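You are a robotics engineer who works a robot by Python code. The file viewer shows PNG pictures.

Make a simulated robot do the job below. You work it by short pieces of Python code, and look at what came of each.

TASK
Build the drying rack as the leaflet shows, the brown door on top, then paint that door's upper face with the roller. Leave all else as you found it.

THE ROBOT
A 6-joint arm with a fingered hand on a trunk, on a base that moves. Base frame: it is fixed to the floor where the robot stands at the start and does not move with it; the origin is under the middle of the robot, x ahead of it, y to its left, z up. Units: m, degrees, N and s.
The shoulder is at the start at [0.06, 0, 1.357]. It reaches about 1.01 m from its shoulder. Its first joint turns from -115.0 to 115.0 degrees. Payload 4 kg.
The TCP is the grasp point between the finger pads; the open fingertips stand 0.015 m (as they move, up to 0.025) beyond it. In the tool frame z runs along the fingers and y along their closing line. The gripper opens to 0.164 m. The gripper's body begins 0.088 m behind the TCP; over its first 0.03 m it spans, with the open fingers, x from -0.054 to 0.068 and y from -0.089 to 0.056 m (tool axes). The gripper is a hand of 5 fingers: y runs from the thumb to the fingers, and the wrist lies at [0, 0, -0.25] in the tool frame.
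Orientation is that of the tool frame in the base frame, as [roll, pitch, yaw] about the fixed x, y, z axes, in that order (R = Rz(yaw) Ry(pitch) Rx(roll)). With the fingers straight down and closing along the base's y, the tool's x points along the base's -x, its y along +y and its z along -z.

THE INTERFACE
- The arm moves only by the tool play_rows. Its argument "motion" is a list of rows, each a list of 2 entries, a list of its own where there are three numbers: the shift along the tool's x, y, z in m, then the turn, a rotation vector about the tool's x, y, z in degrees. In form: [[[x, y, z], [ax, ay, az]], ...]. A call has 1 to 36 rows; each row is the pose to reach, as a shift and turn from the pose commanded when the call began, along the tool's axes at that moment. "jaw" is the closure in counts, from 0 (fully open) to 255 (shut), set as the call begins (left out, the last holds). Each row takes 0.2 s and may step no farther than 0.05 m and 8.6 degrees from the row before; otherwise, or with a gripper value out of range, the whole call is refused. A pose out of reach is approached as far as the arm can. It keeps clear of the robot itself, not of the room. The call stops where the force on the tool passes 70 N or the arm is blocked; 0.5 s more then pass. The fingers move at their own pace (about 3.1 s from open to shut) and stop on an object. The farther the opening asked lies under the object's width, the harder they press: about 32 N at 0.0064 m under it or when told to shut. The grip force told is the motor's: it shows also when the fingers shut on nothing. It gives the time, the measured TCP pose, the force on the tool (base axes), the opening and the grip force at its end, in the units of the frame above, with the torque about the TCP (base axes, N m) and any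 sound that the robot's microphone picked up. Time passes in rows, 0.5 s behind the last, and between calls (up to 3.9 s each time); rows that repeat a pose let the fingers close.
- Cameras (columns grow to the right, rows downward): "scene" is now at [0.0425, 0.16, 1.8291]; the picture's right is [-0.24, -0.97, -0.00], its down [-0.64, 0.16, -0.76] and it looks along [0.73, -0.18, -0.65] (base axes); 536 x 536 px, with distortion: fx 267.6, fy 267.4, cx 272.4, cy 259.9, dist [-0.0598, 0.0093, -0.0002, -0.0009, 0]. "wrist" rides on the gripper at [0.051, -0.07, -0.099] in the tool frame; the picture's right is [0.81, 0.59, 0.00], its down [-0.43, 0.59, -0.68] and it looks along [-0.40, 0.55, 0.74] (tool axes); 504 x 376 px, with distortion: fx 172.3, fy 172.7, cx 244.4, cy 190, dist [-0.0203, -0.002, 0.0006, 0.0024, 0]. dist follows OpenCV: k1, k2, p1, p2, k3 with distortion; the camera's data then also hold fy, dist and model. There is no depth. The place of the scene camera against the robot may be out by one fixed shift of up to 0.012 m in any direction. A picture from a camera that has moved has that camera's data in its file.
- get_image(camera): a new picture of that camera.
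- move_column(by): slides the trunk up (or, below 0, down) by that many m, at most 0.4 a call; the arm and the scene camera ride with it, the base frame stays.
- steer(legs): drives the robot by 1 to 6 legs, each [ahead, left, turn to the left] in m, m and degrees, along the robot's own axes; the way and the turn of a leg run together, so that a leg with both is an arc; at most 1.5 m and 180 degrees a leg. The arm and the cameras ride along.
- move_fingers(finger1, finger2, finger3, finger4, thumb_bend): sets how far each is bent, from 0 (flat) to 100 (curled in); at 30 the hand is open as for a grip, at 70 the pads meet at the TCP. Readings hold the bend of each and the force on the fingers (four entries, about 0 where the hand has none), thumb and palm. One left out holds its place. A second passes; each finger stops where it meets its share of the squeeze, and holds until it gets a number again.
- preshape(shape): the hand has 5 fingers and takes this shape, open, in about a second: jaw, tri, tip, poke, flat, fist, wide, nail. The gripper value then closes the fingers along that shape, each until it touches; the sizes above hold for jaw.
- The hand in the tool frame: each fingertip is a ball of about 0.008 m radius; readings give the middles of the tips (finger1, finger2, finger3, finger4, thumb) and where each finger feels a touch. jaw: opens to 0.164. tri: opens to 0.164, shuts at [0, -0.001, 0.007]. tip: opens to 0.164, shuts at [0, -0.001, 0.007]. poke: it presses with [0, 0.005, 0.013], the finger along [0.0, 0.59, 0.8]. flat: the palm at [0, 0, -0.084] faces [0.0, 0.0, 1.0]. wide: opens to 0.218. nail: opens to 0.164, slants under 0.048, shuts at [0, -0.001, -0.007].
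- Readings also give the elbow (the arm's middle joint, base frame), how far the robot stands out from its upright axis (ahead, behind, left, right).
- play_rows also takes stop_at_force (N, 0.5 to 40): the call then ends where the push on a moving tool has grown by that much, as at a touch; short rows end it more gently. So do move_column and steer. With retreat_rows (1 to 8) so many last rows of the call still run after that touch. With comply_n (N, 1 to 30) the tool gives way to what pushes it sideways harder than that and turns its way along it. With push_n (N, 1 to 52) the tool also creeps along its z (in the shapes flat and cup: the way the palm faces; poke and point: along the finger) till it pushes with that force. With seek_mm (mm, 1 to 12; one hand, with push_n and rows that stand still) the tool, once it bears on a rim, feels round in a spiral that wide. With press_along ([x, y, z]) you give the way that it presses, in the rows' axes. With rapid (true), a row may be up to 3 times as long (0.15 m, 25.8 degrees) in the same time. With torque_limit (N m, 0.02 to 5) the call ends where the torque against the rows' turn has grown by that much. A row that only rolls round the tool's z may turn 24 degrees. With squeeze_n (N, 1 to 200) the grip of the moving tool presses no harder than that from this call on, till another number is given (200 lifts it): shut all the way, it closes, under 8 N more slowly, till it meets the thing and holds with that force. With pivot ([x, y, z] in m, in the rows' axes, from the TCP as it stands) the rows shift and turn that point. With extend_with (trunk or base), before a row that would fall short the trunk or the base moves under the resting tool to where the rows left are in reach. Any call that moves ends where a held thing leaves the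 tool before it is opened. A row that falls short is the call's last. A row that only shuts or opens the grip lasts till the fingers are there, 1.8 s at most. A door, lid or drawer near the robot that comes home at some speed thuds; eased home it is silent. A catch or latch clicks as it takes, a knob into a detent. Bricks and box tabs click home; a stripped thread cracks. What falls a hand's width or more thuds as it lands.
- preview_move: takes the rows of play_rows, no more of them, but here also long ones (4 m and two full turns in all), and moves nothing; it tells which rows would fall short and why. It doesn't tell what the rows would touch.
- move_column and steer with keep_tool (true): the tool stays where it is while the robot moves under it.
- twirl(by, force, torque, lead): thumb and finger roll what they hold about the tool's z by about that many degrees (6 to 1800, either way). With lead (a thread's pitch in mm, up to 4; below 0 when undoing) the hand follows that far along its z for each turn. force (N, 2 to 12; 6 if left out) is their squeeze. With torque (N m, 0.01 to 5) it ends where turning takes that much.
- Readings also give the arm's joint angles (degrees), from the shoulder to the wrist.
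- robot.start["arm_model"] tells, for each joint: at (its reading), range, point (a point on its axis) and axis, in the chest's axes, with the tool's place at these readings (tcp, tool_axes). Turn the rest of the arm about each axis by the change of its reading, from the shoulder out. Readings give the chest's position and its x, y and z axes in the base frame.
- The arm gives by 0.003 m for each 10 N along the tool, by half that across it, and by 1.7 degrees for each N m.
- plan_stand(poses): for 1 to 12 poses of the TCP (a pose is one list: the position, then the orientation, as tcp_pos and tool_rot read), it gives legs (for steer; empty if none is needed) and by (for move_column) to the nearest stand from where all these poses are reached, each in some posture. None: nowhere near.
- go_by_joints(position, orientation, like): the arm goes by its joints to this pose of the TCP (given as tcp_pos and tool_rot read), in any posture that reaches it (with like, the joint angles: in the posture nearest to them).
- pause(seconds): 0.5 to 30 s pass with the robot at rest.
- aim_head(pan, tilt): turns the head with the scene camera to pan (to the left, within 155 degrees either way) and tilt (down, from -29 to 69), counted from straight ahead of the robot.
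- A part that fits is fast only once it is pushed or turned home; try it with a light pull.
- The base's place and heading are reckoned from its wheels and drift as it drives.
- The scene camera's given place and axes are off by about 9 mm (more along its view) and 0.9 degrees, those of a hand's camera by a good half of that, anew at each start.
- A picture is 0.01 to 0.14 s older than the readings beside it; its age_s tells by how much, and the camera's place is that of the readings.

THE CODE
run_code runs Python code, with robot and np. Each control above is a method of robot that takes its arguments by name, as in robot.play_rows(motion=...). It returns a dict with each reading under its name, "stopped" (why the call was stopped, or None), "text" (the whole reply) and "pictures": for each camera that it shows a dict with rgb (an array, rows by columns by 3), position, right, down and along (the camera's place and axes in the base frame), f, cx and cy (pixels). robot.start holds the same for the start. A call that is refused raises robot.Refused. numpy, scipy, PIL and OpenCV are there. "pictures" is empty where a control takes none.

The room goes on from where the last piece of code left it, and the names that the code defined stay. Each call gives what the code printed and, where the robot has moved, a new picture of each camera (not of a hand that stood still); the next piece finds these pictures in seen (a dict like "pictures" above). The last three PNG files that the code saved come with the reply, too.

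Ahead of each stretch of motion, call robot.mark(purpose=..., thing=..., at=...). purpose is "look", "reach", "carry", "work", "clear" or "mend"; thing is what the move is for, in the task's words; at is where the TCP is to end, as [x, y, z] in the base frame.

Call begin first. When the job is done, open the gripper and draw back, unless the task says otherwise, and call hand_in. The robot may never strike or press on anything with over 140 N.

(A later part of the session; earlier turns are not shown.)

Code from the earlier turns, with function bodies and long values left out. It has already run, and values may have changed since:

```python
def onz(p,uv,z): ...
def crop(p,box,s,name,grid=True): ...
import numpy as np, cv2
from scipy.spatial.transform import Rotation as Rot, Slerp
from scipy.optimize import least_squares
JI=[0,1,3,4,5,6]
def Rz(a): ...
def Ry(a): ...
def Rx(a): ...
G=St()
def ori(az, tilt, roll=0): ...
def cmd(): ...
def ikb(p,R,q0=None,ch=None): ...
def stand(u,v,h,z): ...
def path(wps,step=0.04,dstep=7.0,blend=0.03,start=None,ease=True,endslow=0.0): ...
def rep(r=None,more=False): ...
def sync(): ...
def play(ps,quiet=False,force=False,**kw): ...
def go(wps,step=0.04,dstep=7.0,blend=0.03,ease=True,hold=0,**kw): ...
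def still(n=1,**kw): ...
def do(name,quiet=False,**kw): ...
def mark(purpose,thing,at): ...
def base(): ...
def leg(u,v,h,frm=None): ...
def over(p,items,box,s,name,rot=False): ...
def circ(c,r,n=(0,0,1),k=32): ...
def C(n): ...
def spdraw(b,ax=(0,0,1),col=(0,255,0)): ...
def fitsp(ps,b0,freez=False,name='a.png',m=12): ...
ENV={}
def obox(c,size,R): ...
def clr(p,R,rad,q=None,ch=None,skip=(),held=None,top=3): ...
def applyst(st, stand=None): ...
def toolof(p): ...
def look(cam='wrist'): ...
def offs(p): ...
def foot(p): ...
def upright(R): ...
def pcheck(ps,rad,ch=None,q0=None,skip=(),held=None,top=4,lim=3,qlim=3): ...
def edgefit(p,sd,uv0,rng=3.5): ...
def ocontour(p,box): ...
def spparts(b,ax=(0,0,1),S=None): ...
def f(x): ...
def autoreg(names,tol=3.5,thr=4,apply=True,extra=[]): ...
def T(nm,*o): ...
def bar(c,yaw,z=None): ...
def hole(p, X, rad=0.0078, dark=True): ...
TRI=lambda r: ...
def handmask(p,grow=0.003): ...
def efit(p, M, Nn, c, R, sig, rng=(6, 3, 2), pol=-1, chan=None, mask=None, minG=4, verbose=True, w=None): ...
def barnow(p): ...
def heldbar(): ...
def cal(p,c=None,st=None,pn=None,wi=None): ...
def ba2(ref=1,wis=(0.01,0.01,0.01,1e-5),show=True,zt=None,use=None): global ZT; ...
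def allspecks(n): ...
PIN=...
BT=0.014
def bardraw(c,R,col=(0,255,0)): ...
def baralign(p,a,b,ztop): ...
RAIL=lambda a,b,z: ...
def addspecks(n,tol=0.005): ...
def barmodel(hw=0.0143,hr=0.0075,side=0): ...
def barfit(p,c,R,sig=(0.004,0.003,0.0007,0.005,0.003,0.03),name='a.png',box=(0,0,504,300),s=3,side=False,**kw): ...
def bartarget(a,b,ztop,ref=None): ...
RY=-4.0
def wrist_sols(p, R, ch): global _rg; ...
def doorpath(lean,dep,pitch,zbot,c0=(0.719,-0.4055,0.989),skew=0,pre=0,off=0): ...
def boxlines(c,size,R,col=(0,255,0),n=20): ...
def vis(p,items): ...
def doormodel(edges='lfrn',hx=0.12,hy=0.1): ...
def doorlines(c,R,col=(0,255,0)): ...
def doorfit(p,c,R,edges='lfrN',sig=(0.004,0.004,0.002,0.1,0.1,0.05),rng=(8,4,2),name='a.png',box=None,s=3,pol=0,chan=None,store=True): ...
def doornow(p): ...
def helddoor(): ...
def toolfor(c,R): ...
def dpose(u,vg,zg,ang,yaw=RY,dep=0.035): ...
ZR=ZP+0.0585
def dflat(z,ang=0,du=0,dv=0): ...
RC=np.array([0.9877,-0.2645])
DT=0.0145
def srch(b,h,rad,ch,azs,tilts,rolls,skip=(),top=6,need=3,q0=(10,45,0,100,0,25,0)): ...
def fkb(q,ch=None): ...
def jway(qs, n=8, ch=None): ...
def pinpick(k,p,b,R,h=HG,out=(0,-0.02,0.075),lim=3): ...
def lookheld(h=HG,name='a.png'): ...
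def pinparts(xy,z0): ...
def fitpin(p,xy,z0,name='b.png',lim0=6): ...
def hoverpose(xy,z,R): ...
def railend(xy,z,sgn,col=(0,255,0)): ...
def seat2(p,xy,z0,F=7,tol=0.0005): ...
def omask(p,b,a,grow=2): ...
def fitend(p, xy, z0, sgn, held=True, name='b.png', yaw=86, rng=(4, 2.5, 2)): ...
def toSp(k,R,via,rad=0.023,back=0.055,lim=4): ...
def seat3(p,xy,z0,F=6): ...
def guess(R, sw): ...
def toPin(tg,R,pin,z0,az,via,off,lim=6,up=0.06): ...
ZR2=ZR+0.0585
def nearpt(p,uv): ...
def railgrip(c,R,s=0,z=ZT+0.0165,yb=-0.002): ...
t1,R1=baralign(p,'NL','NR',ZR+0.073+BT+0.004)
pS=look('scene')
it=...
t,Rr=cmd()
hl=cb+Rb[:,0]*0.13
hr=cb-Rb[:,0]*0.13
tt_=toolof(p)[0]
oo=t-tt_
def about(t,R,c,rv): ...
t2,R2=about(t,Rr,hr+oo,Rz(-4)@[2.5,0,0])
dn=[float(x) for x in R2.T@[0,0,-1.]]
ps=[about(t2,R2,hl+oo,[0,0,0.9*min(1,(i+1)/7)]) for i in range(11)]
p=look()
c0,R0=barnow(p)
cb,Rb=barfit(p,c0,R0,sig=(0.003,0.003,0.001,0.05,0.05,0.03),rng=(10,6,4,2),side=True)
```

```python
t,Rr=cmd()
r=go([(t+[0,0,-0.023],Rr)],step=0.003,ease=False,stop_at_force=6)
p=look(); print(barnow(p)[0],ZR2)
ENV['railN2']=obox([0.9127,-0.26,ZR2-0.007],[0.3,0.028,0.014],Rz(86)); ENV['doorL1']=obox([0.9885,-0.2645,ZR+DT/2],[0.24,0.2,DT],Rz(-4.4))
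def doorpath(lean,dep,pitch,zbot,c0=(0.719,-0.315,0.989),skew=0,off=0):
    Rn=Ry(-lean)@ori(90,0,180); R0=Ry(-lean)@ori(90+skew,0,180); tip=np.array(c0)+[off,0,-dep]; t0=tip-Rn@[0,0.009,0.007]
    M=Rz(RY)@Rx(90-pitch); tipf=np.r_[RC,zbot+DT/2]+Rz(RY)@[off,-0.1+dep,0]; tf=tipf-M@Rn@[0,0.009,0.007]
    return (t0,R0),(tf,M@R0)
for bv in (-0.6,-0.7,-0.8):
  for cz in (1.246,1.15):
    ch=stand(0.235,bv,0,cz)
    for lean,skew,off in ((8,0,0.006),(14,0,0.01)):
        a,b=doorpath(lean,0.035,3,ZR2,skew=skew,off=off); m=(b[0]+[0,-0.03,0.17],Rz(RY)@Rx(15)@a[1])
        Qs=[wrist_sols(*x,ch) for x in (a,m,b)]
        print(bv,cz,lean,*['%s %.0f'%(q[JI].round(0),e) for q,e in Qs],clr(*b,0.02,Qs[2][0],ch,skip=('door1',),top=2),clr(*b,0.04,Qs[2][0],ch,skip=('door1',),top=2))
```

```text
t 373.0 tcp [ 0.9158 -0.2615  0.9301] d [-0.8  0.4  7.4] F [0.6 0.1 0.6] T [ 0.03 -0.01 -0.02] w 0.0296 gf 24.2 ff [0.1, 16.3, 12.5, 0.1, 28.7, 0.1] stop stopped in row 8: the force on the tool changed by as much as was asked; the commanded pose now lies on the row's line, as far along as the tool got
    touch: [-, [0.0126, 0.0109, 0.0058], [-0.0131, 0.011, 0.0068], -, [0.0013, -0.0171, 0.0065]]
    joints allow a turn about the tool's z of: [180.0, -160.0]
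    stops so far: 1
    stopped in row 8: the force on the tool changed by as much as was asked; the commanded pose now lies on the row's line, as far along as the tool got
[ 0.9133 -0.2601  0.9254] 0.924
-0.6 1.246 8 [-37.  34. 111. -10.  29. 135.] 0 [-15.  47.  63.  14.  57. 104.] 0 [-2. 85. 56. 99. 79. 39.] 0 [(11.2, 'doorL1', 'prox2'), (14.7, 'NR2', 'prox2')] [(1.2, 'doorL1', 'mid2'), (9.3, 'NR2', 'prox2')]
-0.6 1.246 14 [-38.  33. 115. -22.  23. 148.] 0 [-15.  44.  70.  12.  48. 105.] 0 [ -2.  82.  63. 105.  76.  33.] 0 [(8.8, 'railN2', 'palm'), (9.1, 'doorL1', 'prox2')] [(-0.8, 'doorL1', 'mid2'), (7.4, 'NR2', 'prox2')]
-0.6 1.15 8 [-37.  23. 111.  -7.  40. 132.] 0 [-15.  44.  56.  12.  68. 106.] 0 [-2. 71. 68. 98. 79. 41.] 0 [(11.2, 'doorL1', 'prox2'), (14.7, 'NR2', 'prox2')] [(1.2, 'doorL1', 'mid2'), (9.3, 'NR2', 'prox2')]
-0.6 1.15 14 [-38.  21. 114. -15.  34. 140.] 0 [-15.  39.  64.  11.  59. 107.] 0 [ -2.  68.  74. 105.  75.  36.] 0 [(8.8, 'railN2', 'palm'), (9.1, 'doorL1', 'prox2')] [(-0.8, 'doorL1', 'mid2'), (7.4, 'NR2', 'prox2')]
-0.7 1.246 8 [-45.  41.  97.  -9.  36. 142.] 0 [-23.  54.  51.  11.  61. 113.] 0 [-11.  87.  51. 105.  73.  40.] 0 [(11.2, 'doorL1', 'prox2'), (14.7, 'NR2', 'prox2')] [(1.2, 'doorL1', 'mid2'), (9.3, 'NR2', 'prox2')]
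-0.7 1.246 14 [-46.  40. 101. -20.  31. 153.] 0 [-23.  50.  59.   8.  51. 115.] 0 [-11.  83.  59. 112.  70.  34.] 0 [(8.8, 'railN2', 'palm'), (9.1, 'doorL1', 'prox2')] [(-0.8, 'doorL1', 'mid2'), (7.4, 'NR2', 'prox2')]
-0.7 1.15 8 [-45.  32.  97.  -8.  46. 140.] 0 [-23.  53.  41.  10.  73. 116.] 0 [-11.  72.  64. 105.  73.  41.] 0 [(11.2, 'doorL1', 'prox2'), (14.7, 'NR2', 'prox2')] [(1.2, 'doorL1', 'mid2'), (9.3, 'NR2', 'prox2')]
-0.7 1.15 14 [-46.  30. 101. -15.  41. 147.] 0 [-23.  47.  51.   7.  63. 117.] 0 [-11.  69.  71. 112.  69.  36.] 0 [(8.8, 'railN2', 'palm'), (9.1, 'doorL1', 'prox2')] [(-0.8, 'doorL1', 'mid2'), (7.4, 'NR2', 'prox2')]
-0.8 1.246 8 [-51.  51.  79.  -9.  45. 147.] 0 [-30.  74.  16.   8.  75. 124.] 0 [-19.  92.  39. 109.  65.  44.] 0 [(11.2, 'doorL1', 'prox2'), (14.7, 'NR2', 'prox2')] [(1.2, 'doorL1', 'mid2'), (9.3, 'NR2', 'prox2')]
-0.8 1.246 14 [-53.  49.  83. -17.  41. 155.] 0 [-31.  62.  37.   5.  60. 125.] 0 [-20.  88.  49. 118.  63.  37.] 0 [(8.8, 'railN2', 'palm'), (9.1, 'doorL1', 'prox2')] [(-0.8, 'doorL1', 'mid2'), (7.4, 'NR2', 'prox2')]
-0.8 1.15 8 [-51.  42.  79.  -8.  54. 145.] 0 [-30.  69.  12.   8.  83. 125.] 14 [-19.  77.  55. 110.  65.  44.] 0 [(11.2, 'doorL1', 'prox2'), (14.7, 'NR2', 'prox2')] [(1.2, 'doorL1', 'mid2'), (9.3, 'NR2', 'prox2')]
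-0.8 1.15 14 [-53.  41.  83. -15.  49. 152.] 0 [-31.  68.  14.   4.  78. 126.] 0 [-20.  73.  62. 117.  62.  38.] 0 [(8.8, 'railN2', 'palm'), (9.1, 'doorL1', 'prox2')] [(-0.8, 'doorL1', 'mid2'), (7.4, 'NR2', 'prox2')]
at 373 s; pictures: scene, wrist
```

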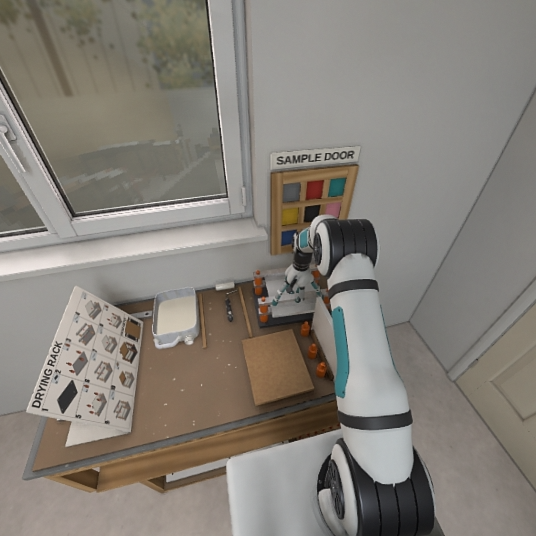

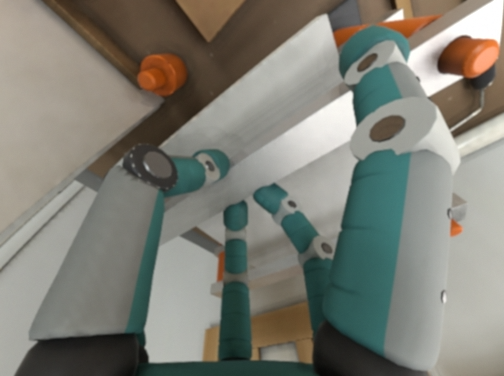

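```python
a,b=doorpath(8,0.034,8,ZR2,skew=72,off=0.006)
t,Rr=cmd(); pre=(a[0]+[0,0,0.085],a[1]); sl=Slerp([0,1],Rot.from_matrix([Rr,a[1]]))
ps=path([(t+[0.001,0,0.07],Rr),(t+[-0.04,0.0,0.125],sl(0.2).as_matrix()),(pre[0]+[0.04,0.01,0.012],sl(0.85).as_matrix()),pre],step=0.04)
Q=pcheck(ps[1:],[0.117,0.032,0.032,0.117,0.032]); print(clr(*pre,0.095))
q=Q[-1]
for bv in (-0.3,-0.45,-0.6,-0.68):
    q,e=ikb(*pre,q,stand(0.235,bv,0,1.246)); print(q[JI].round(0),round(e))
qb,_=wrist_sols(*b,stand(0.235,-0.68,0,1.246)); print(qb[JI].round(0),clr(*b,0.04,qb,stand(0.235,-0.68,0,1.246),skip=('door1',)))
mark('clear','rail',t+[0,0,0.07]); still(2,jaw=182,quiet=True)
mark('reach','white door',a[0]); play(ps,quiet=True)
do('preshape',shape='jaw',quiet=True)
do('steer',legs=[leg(0.23,-0.68,0)],keep_tool=True); G.stand=10; print(base())
pS=look('scene'); nS=G.last; p=look(); nW=G.last
it=boxlines([0.719,-0.315,0.889],[0.24,DT,0.2],np.eye(3))+[x for k in 'BCD' for x in spdraw(ENV[k][1])]+spdraw(np.r_[PIN['NR'],ZR])
over(p,vis(p,it),(0,0,504,376),3,'a.png')
```

```text
n 9 maxerr 0.0 qmin [ 9. 15.  0. 78.  3. 33. -8.] qmax [ 19.  51.   0. 124.   5.  55.  -5.] end [ 19.  15.   0. 124.   5.  33.  -7.] dq 9
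  clear [(32.3, 'railN2', 'tip2', 0), (38.7, 'NR2', 'tip3', 0), (40.3, 'door1', 'tip4', 8), (47.8, 'NL2', 'tip0', 0)]
[(44.2, 'door1', 'tip4'), (147.0, 'railN2', 'tip1'), (152.5, 'NR2', 'tip2')]
[  1.  12. 129.   0.  31.  17.] 0
[-20.  15. 124.  -5.  33.  42.] 0
[-37.  24. 111.  -8.  39.  60.] 0
[-43.  31. 100.  -8.  44.  67.] 0
[ -9.  83.  56. 101.  70. -32.] [(4.8, 'doorL1', 'mid3'), (8.5, 'NR2', 'prox3'), (10.6, 'FR2', 'prox2')]
t 389.1 tcp [ 0.7244 -0.3041  1.0463] d [ 0.6 -2.1 -1.2] F [-0.2  0.  -0.4] T [-0.   -0.02 -0.04] w 0.1639 gf 0.0 ff [0.0, 0.0, 0.1, 0.0, 0.1, 0.1] stop None
    bend: [30.0, 30.0, 30.0, 30.0, 30.0]
    fingertips: [[0.0849, -0.0281, 0.0072], [0.052, 0.0718, 0.0074], [-0.0536, 0.0724, 0.0074], [-0.0868, -0.0274, 0.0061], [0.0004, -0.0898, 0.0074]]
    joint angles: [-43.2, 30.7, 0.0, 100.2, -8.2, 43.5, 66.8]
    robot x, y, heading: [0.3112, -0.6289, 7.6]
    chest position: [0.3137, -0.628, 1.2456]
    stops so far: 1
[ 0.2293 -0.6771 -0.0816]
at 389 s; pictures: scene, wrist, a.png
```

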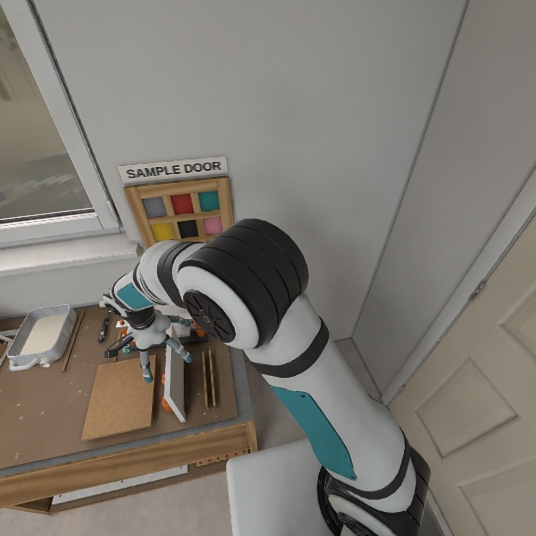

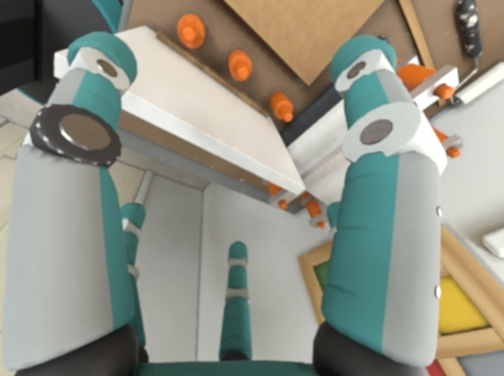

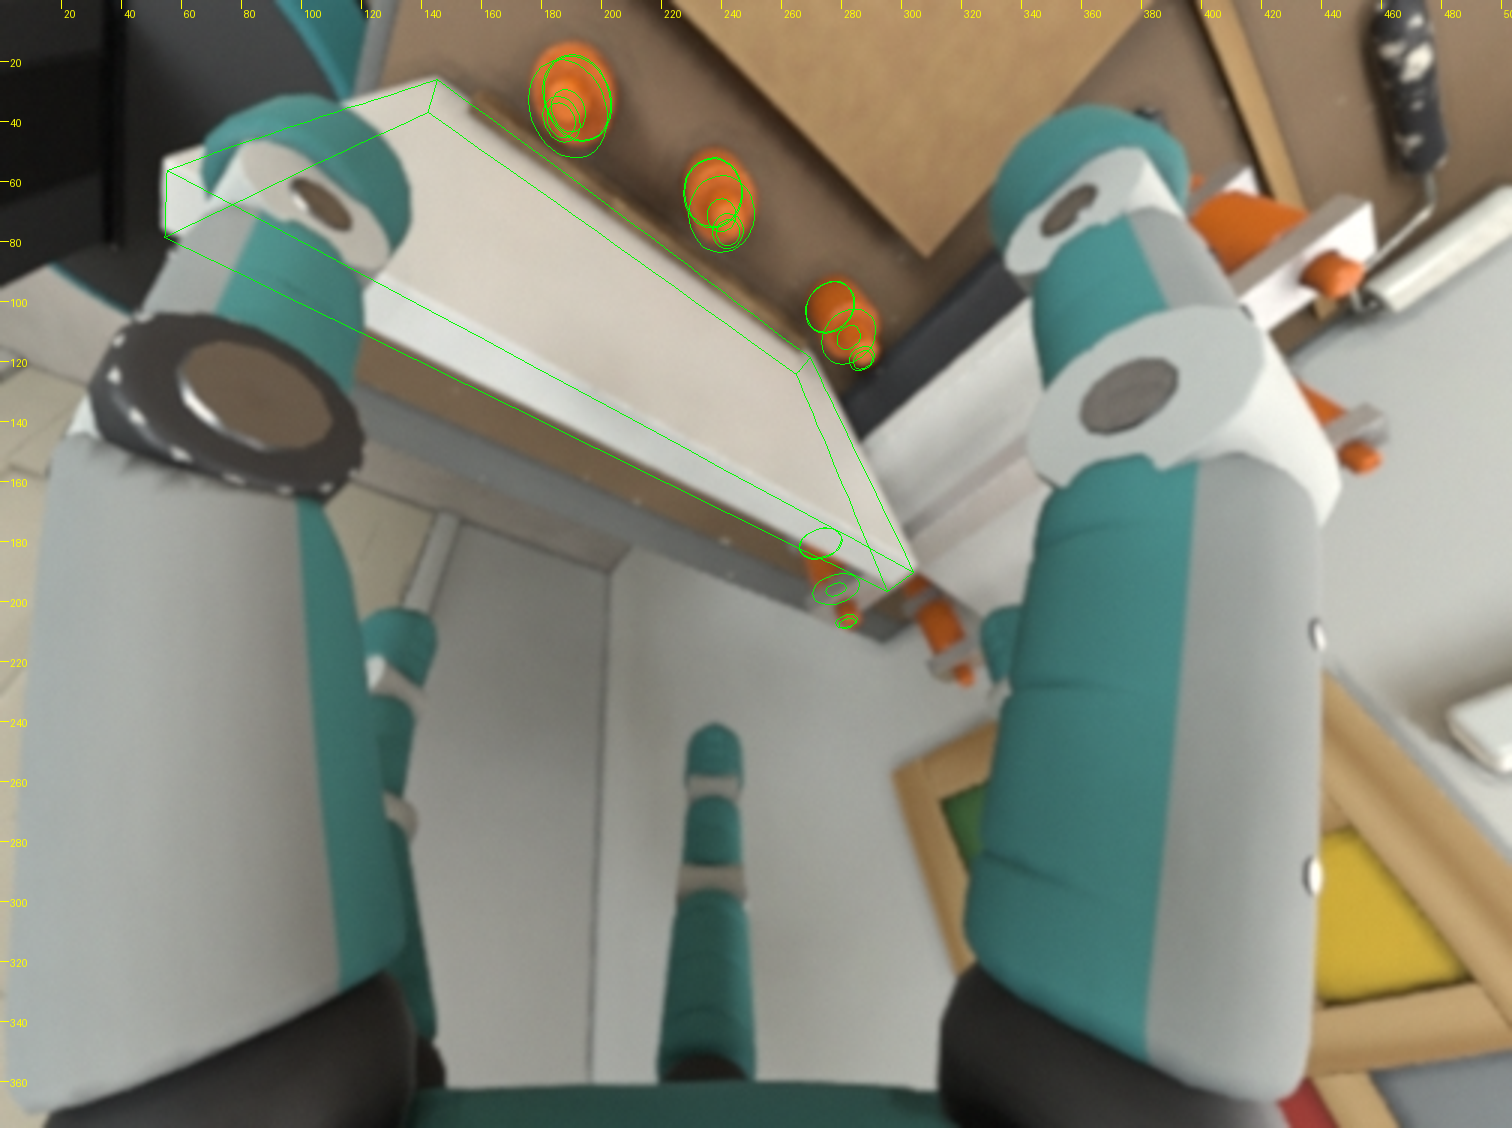

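```python
def regsp(p,names,extra=[]):
    # stand correction from fitted spacers (and pairs seen/known)
    A=[fitsp([p],ENV[k][1],name=None,m=8)[:2] for k in names]+[e[0] for e in extra]; B=[ENV[k][1][:2] for k in names]+[e[1] for e in extra]
    A=np.array(A);B=np.array(B);c0=np.array([0.85,0])
    f=lambda x:np.r_[(((A-c0)@Rz(np.degrees(x[2]))[:2,:2].T+c0+x[:2])-B).ravel()/0.001,x[2]/0.01]
    s=least_squares(f,np.zeros(3),x_scale=1e-3); print('stand',(s.x*[1e3,1e3,57.3]).round(2),s.fun[:-1].round(1)); applyst(s.x)
ex=[(onz(p,uv,ZR+0.073)[0][:2],PIN[k]) for k,uv in dict(NL=(447.5,91.5),FL=(455.5,153)).items()]; print(ex)
regsp(p,'BCD',ex[:1]); p=C(nW)
cd,Rd=doorfit(p,[0.719,-0.315+DT/2,0.889],Rx(-90),edges='lrN',sig=(0.003,0.0005,0.003,0.02,0.01,0.002),rng=(5,3,2),box=(0,0,340,230),s=4)
```

```text
[(array([ 0.9176, -0.1271]), array([ 0.9217, -0.1301])), (array([ 1.0651, -0.1372]), array([ 1.0712, -0.138 ]))]
spacer [ 0.8262 -0.273   0.7894] rms 0.17 n 108
spacer [ 0.7281 -0.2669  0.7894] rms 0.17 n 112
spacer [ 0.6538 -0.2723  0.7894] rms 0.23 n 126
stand [ 2.07 -3.71 -0.08] [ 1.2 -0.5 -0.2 -0.   1.2  1.4 -2.2 -0.8]
efit n 125 rms 0.14 shift [ 0.9  0.1 -1. ] turn [-0.07 -0.38 -0.02]
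door [ 0.7199 -0.3087  0.8889] xyz [-90.07  -0.02   0.38]
at 389 s; pictures: a.png
```

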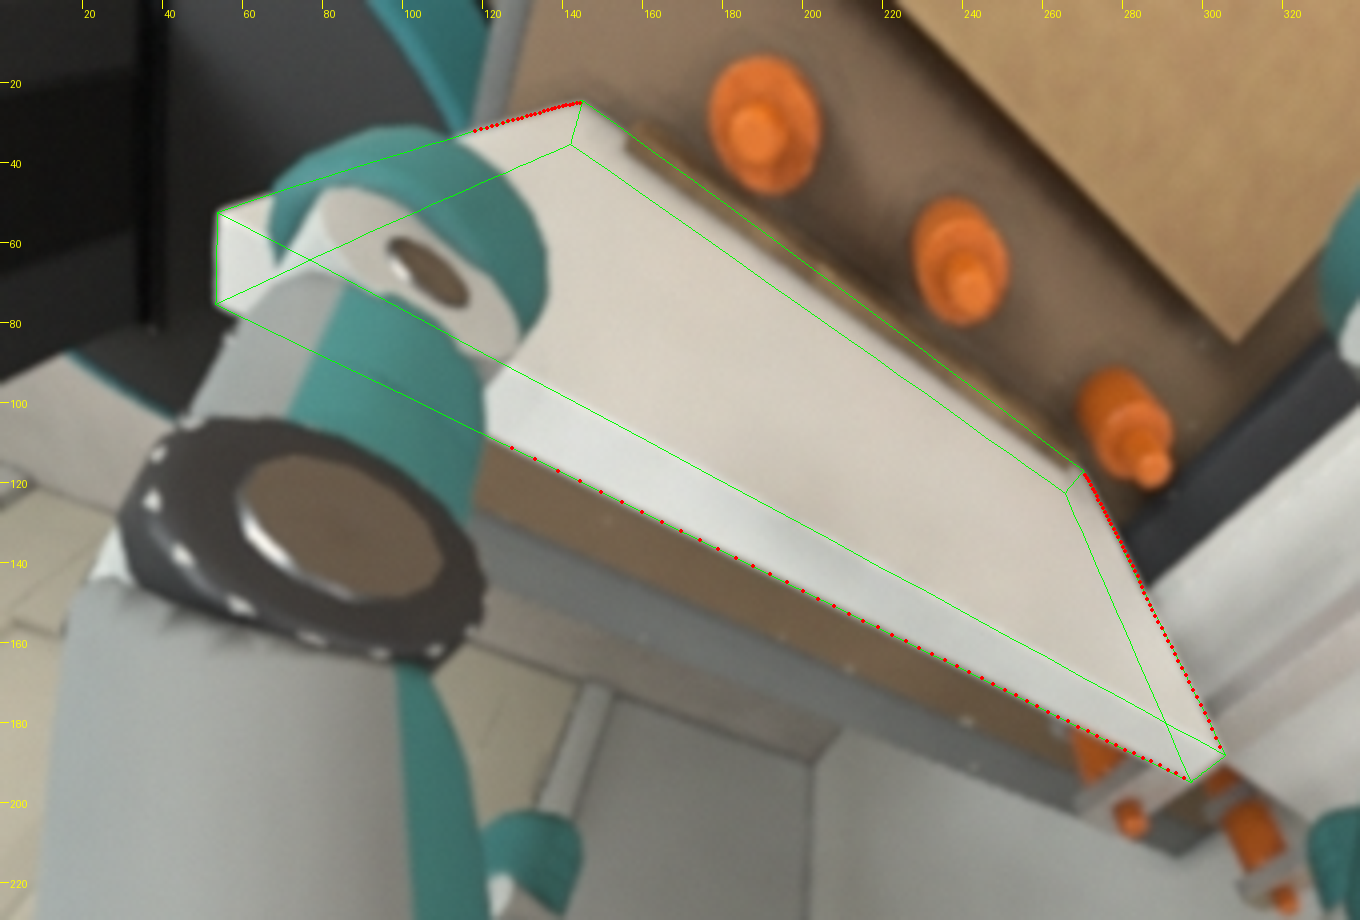

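```python
a,b=doorpath(8,0.034,8,ZR2,c0=(0.72,-0.316,0.989),skew=72,off=0.006)
o=offs(p); tg=a[0]+[0,0.0005,0]+o; print(o)
ps=path([(tg+[0,0,0.045],a[1]),(tg,a[1])],step=0.02,blend=0.01); pcheck([(x-o,r) for x,r in ps],0.054,lim=5)
mark('reach','white door',tg); play(ps,jaw=112,quiet=True)
still(1,jaw=255,squeeze_n=30,quiet=True); still(4); rep(more=True)
assert G.r['grip_force']>25
tp,Rt=toolof(look()); G.dc=Rt.T@(cd-tp); G.dR=Rt.T@Rd; ENV.pop('door1')
mark('carry','white door',b[0])
ps=path([(tg+[0,0,0.05],a[1]),(tg+[0.005,-0.005,0.11],a[1])],step=0.02,blend=0.02); ps+=[ps[-1]]
play(ps)
p=look(); c,R=doorfit(p,*doornow(p),rng=(10,6,3,2))
```

```text
[-0.0022  0.0068  0.0018]
n 7 maxerr 0.0 qmin [-43.  31.   0. 100.  -9.  35.  66.] qmax [-43.  39.   0. 100.  -8.  43.  69.] end [-43.  39.   0. 100.  -9.  35.  69.] dq 2
  clear [(8.4, 'door1', 'tip4', 3), (77.5, 'D', 'tip4', 6), (85.4, 'C', 'tip0', 6), (99.9, 'B', 'tip1', 6)]
t 395.0 tcp [ 0.7245 -0.3028  0.9608] d [ 1.7 -3.1 -2.9] F [0.1 0.1 0.5] T [ 0.08 -0.01  0.05] w 0.0054 gf 29.7 ff [0.0, 25.1, 10.2, 8.5, 0.2, 0.0] stop None
    mean force: [-0.21, -0.29, 0.26]
    touch: [-, [0.003, 0.0032, 0.0088], [-0.0135, 0.0186, 0.0061], [-0.0233, -0.0082, 0.0049], -]
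    joints allow a turn about the tool's z of: [100.0, -240.0]
    stops so far: 1
t 395.0 tcp [ 0.7245 -0.3028  0.9608] d [ 1.7 -3.1 -2.9] F [0.1 0.1 0.5] T [ 0.08 -0.01  0.05] w 0.0054 gf 29.7 ff [0.0, 25.1, 10.2, 8.5, 0.2, 0.0] stop None
    mean force: [-0.21, -0.29, 0.26]
    bend: [67.0, 68.0, 60.0, 60.0, 70.0]
    fingertips: [[0.0101, -0.003, 0.0087], [0.0029, 0.005, 0.0109], [-0.0183, 0.0209, 0.0066], [-0.028, -0.0061, 0.0057], [-0.0002, -0.004, 0.007]]
    touch: [-, [0.003, 0.0032, 0.0088], [-0.0135, 0.0186, 0.0061], [-0.0233, -0.0082, 0.0049], -]
    joint angles: [-43.7, 39.7, 0.0, 99.9, -10.0, 34.9, 69.6]
    joints allow a turn about the tool's z of: [100.0, -240.0]
    robot x, y, heading: [0.3111, -0.6289, 7.6]
    chest position: [0.3139, -0.6279, 1.2456]
    stops so far: 1
t 397.0 tcp [ 0.7273 -0.3076  1.0717] d [-0.5 -2.9 -2. ] F [-0.2 -0.1 -5.5] T [ 0.06 -0.05  0.01] w 0.0057 gf 30.2 ff [0.0, 49.4, 23.6, 22.7, 60.3, 0.0] stop None
    touch: [-, [0.0006, 0.0037, 0.0078], [-0.0164, 0.0125, 0.0055], [-0.0203, -0.0031, 0.0049], [0.0004, -0.0025, 0.007]]
    joints allow a turn about the tool's z of: [100.0, -240.0]
    stops so far: 1
efit n 128 rms 0.28 shift [-0.5  0.   0.3] turn [-1.53  2.96  0.14]
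door [ 0.7236 -0.3133  1.0013] xyz [-91.49  -0.08  -2.48]
at 397 s; pictures: scene, wrist, a.png
```

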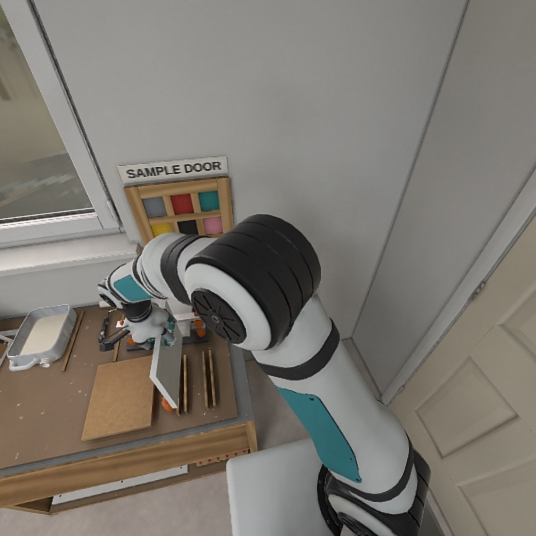

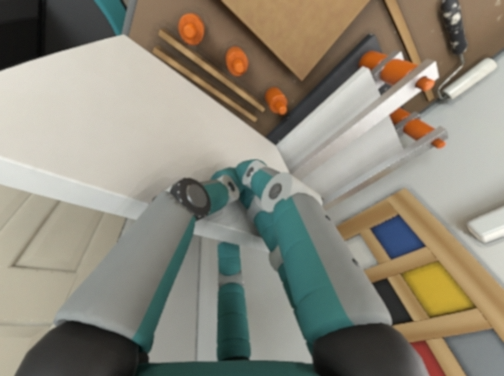

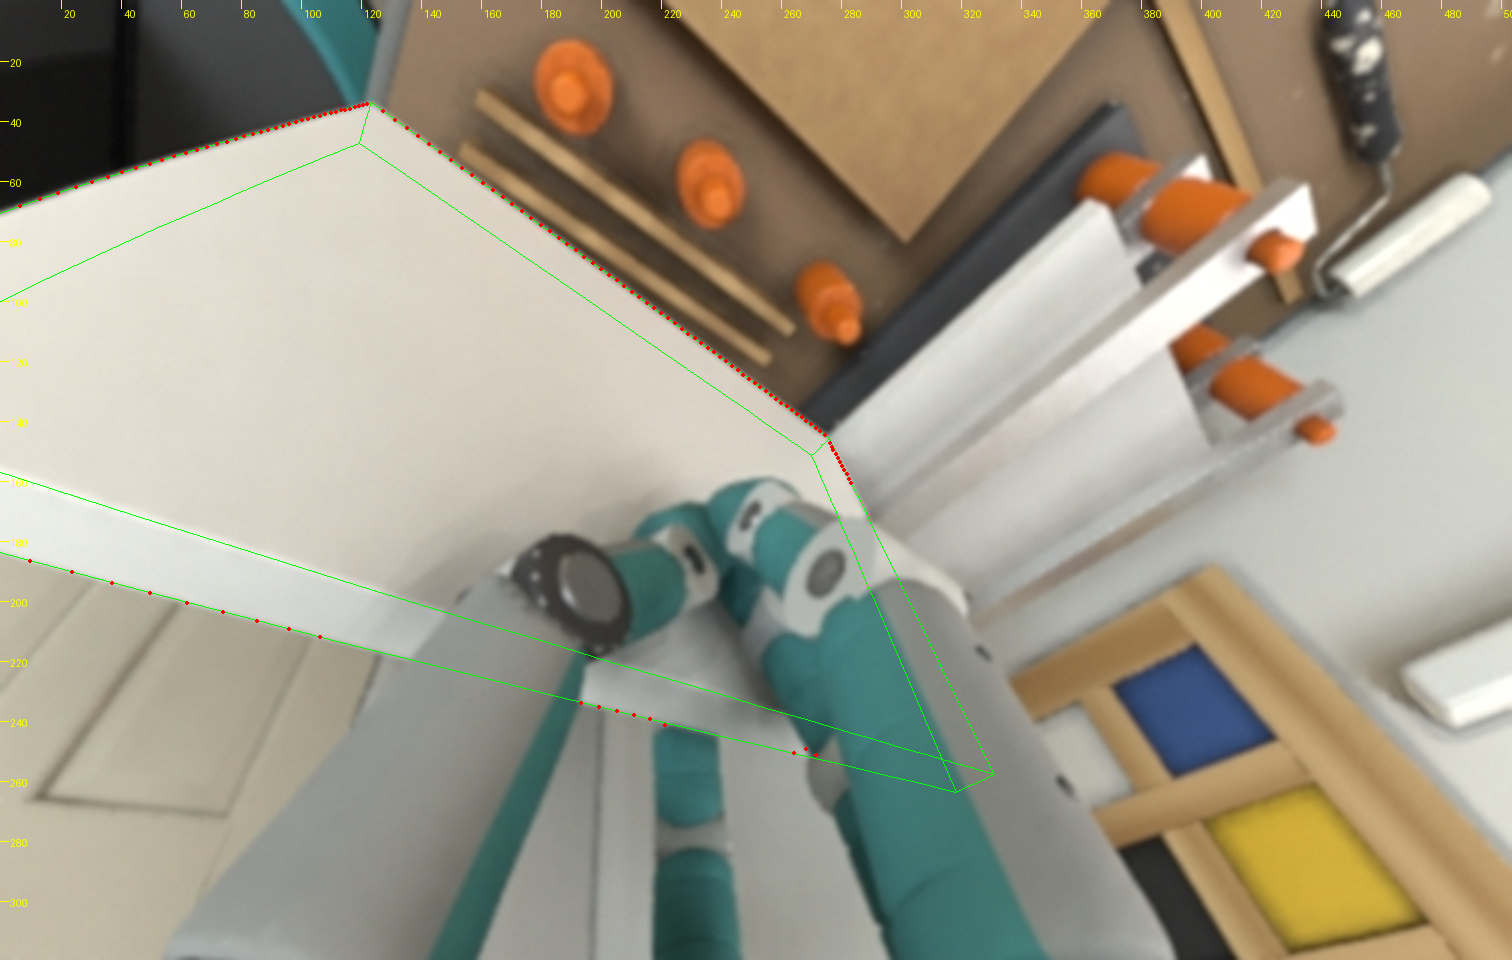

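```python
sync(); 
w=[dpose(0.77,-0.345,1.09,22,-3),dpose(0.88,-0.36,1.08,50),dpose(0.965,-0.36,1.045,66)]
ps=path(w,step=0.03,dstep=4.5); ps+=[ps[-1]]
Q=pcheck(ps,0.02,held=helddoor(),lim=15); print(Q[::3,JI].round(0))
play(ps)
p=look(); pS=look('scene')
c,R=doornow(p); print(c,Rot.from_matrix(R).as_euler('xyz',degrees=True).round(2))
c,R=doorfit(p,c,R,rng=(12,6,3,2))
```

```text
n 18 maxerr 0.0 qmin [-42.  23.   0.  77.  -6.  33. -28.] qmax [ -8.  57.   0. 108.  88.  60.  64.] end [ -8.  57.   0.  77.  88.  60. -28.] dq 10
  clear [(8.0, 'railN2', 'held', 5), (27.4, 'doorL1', 'held', 1), (40.5, 'railF2', 'held', 14), (47.2, 'D', 'held', 1)]
Traceback (most recent call last):
  File "code168", line 4, in <module>
    Q=pcheck(ps,0.02,held=helddoor(),lim=15); print(Q[::3,JI].round(0))
  File "code44", line 10, in pcheck
    assert o[0][0]>=lim and E.max()<2 and min(qmargin(q) for q in Q)>=qlim,'path not clear'
           ^^^^^^^^^^^^^^^^^^^^^^^^^^^^^^^^^^^^^^^^^^^^^^^^^^^^^^^^^^^^^^^
AssertionError: path not clear
at 397 s; pictures: none, as the robot has not moved
```

```python
w=[dpose(0.75,-0.345,1.11,24,-3),dpose(0.87,-0.36,1.10,52),dpose(0.965,-0.365,1.055,66)]
ps=path(w,step=0.03,dstep=4.5); ps+=[ps[-1]]
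Q=pcheck(ps,0.02,held=helddoor(),lim=18); print(Q[::3,JI].round(0))
play(ps)
p=look(); pS=look('scene')
c,R=doornow(p); print(c,Rot.from_matrix(R).as_euler('xyz',degrees=True).round(2))
c,R=doorfit(p,c,R,rng=(12,6,3,2))
```

```text
n 19 maxerr 0.0 qmin [-42.  19.   0.  78.  -6.  33. -28.] qmax [ -8.  56.   0. 111.  87.  61.  65.] end [ -8.  56.   0.  78.  87.  61. -27.] dq 10
  clear [(30.2, 'doorL1', 'held', 0), (33.9, 'railN2', 'held', 4), (48.0, 'D', 'held', 0), (51.7, 'railF2', 'held', 17)]
[[-42.  28. 100.  -6.  45.  65.]
 [-36.  22. 107.   9.  37.  49.]
 [-28.  19. 111.  34.  33.  22.]
 [-20.  25. 108.  60.  37.  -5.]
 [-13.  34. 101.  77.  47. -21.]
 [ -9.  50.  85.  85.  57. -27.]
 [ -8.  56.  78.  87.  61. -27.]]
t 402.0 tcp [ 0.971  -0.371   1.0625] d [ 1.7 -0.7  1.6] F [ 0.2  0.5 -4.5] T [-0.31 -0.03  0.  ] w 0.0056 gf 30.4 ff [0.0, 50.8, 24.9, 25.0, 59.7, 0.0] stop None
    touch: [-, [0.0005, 0.0031, 0.0081], [-0.0156, 0.0123, 0.0071], [-0.0211, -0.0025, 0.0071], [-0.0001, -0.0017, 0.0059]]
    joints allow a turn about the tool's z of: [200.0, -140.0]
    stops so far: 1
[ 0.9712 -0.3088  1.0299] [-24.23  -0.35  -3.84]
efit n 120 rms 0.27 shift [ 1.  -0.3 -2.4] turn [-2.76 -0.39  0.19]
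door [ 0.9722 -0.3101  1.0279] xyz [-27.    -0.62  -3.5 ]
at 402 s; pictures: scene, wrist, a.png
```

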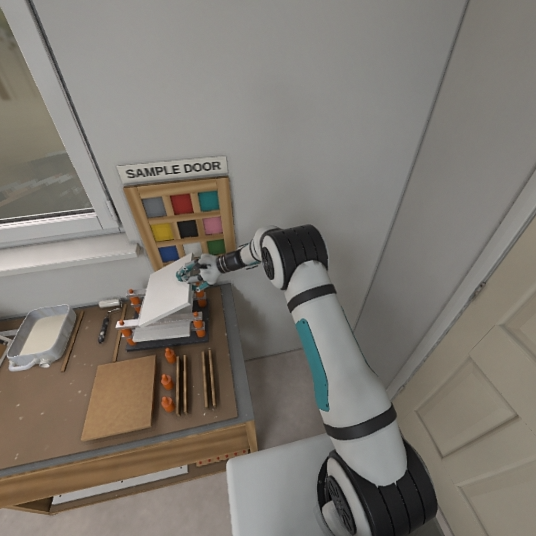

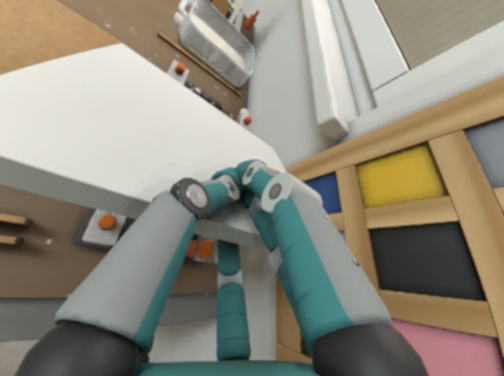

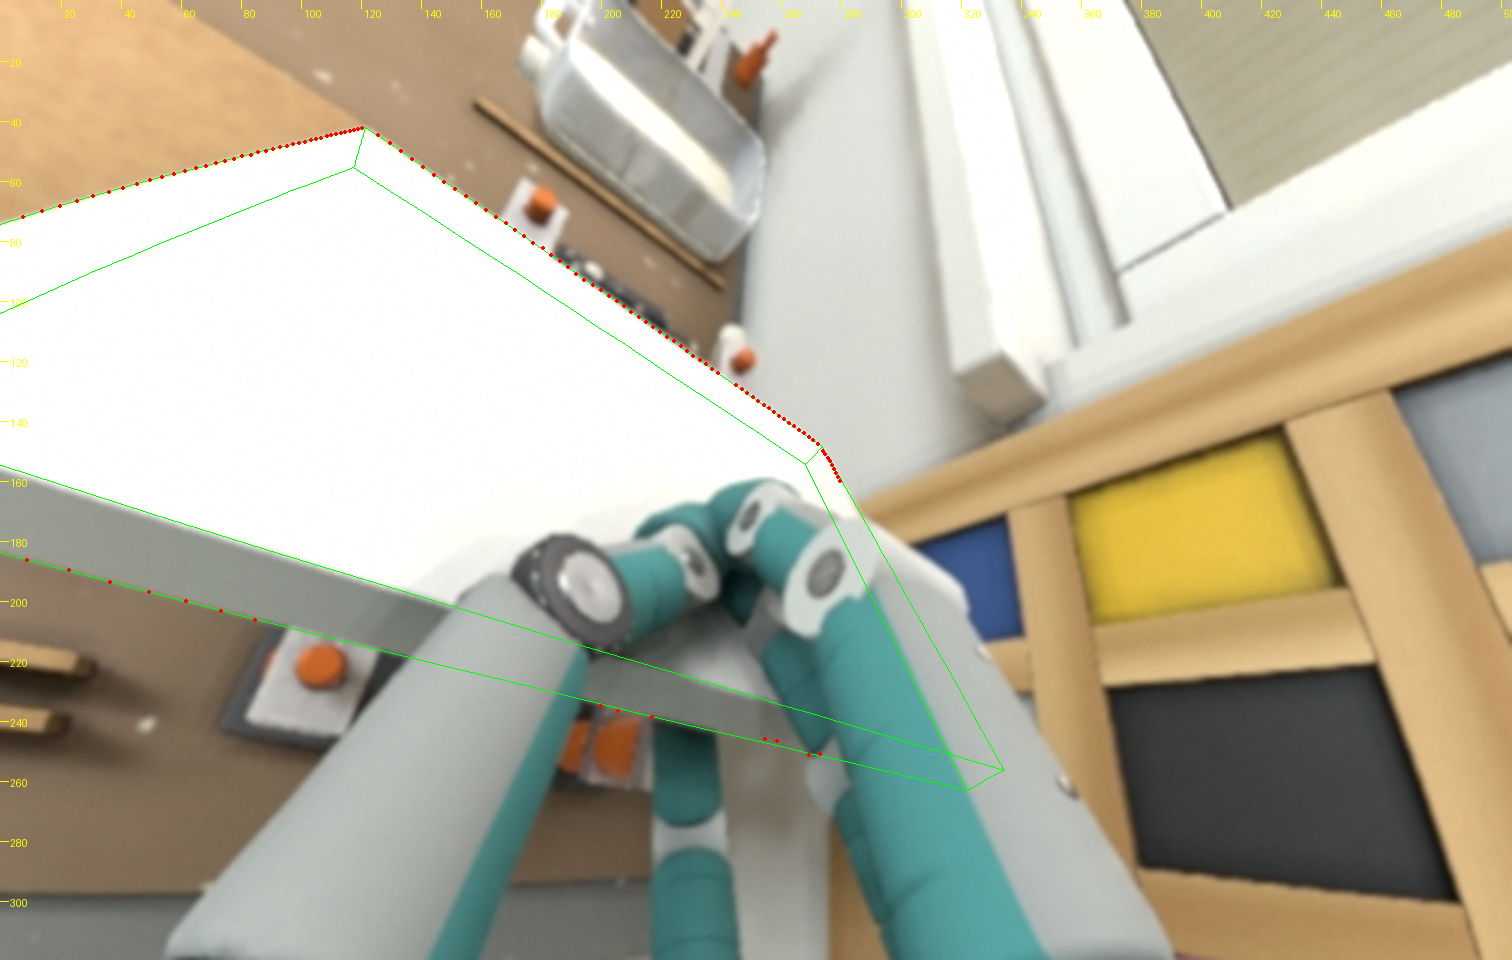

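```python
E_=np.array([onz(p,uv,ZR+0.073)[0][:2]-PIN[k] for k,uv in dict(NL=(180.5,66.8),FL=(248,118.8),NR=(106.5,221)).items()]); print(E_.round(4))
o=offs(p); print(o); ZD=ZR2+DT; dc=E_.mean(0)
t1,R1=dflat(ZD+0.1*np.sin(np.radians(12))+0.009,12,du=dc[0],dv=dc[1]); 
ps=path([(t1+o+[-0.003,-0.012,0.025],Slerp([0,1],Rot.from_matrix([cmd()[1],R1]))(0.75).as_matrix()),(t1+o,R1)],step=0.02,dstep=4)
pcheck([(x-o,r) for x,r in ps],0.02,held=helddoor(),lim=5); print('hand pitch',np.degrees(np.arcsin(-R1[2,2])))
play(ps)
p=look(); pS=look('scene'); c,R=doorfit(p,*doornow(p),rng=(6,3,2),sig=(0.002,0.002,0.0015,0.05,0.05,0.03))
it=[(circ(np.r_[PIN[k],z],0.007),(0,255,0)) for k in PIN for z in (ZR+0.073,ZR2)]
over(p,vis(p,it),(20,40,300,320),4,'b.png'); over(pS,vis(pS,it+doorlines(c,R,(0,255,255))),(105,255,225,355),9,'c.png')
```

```text
[[ 0.001  -0.0067]
 [-0.0022 -0.0088]
 [ 0.0015 -0.0025]]
[-0.0021  0.0029 -0.0017]
n 7 maxerr 0.0 qmin [ -9.  57.   0.  63.  88.  61. -34.] qmax [ -7.  76.   0.  77. 101.  71. -28.] end [ -9.  76.   0.  63. 101.  71. -34.] dq 4
  clear [(9.7, 'railF2', 'held', 6), (9.7, 'railN2', 'held', 6), (26.3, 'NR2', 'prox3', 6), (28.9, 'FR2', 'prox2', 6)]
hand pitch 7.469082269809873
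t 403.9 tcp [ 0.9863 -0.3371  0.9881] d [2.1 0.5 4.3] F [-0.   0.4 -5.1] T [-0.35 -0.   -0.02] w 0.0056 gf 30.3 ff [0.0, 51.5, 25.4, 25.3, 5.7, 0.0] stop None
    touch: [-, [0.0011, 0.0035, 0.008], [-0.0158, 0.012, 0.0067], [-0.0207, -0.0029, 0.007], [-0.0063, -0.0126, -0.0131]]
    joints allow a turn about the tool's z of: [200.0, -130.0]
    stops so far: 1
efit n 122 rms 0.16 shift [-0.1  0.3 -0.6] turn [-0.4  -0.11  0.13]
door [ 0.9876 -0.2674  0.9684] xyz [-12.34  -0.29  -3.65]
at 404 s; pictures: scene, wrist, a.png, b.png, c.png
```

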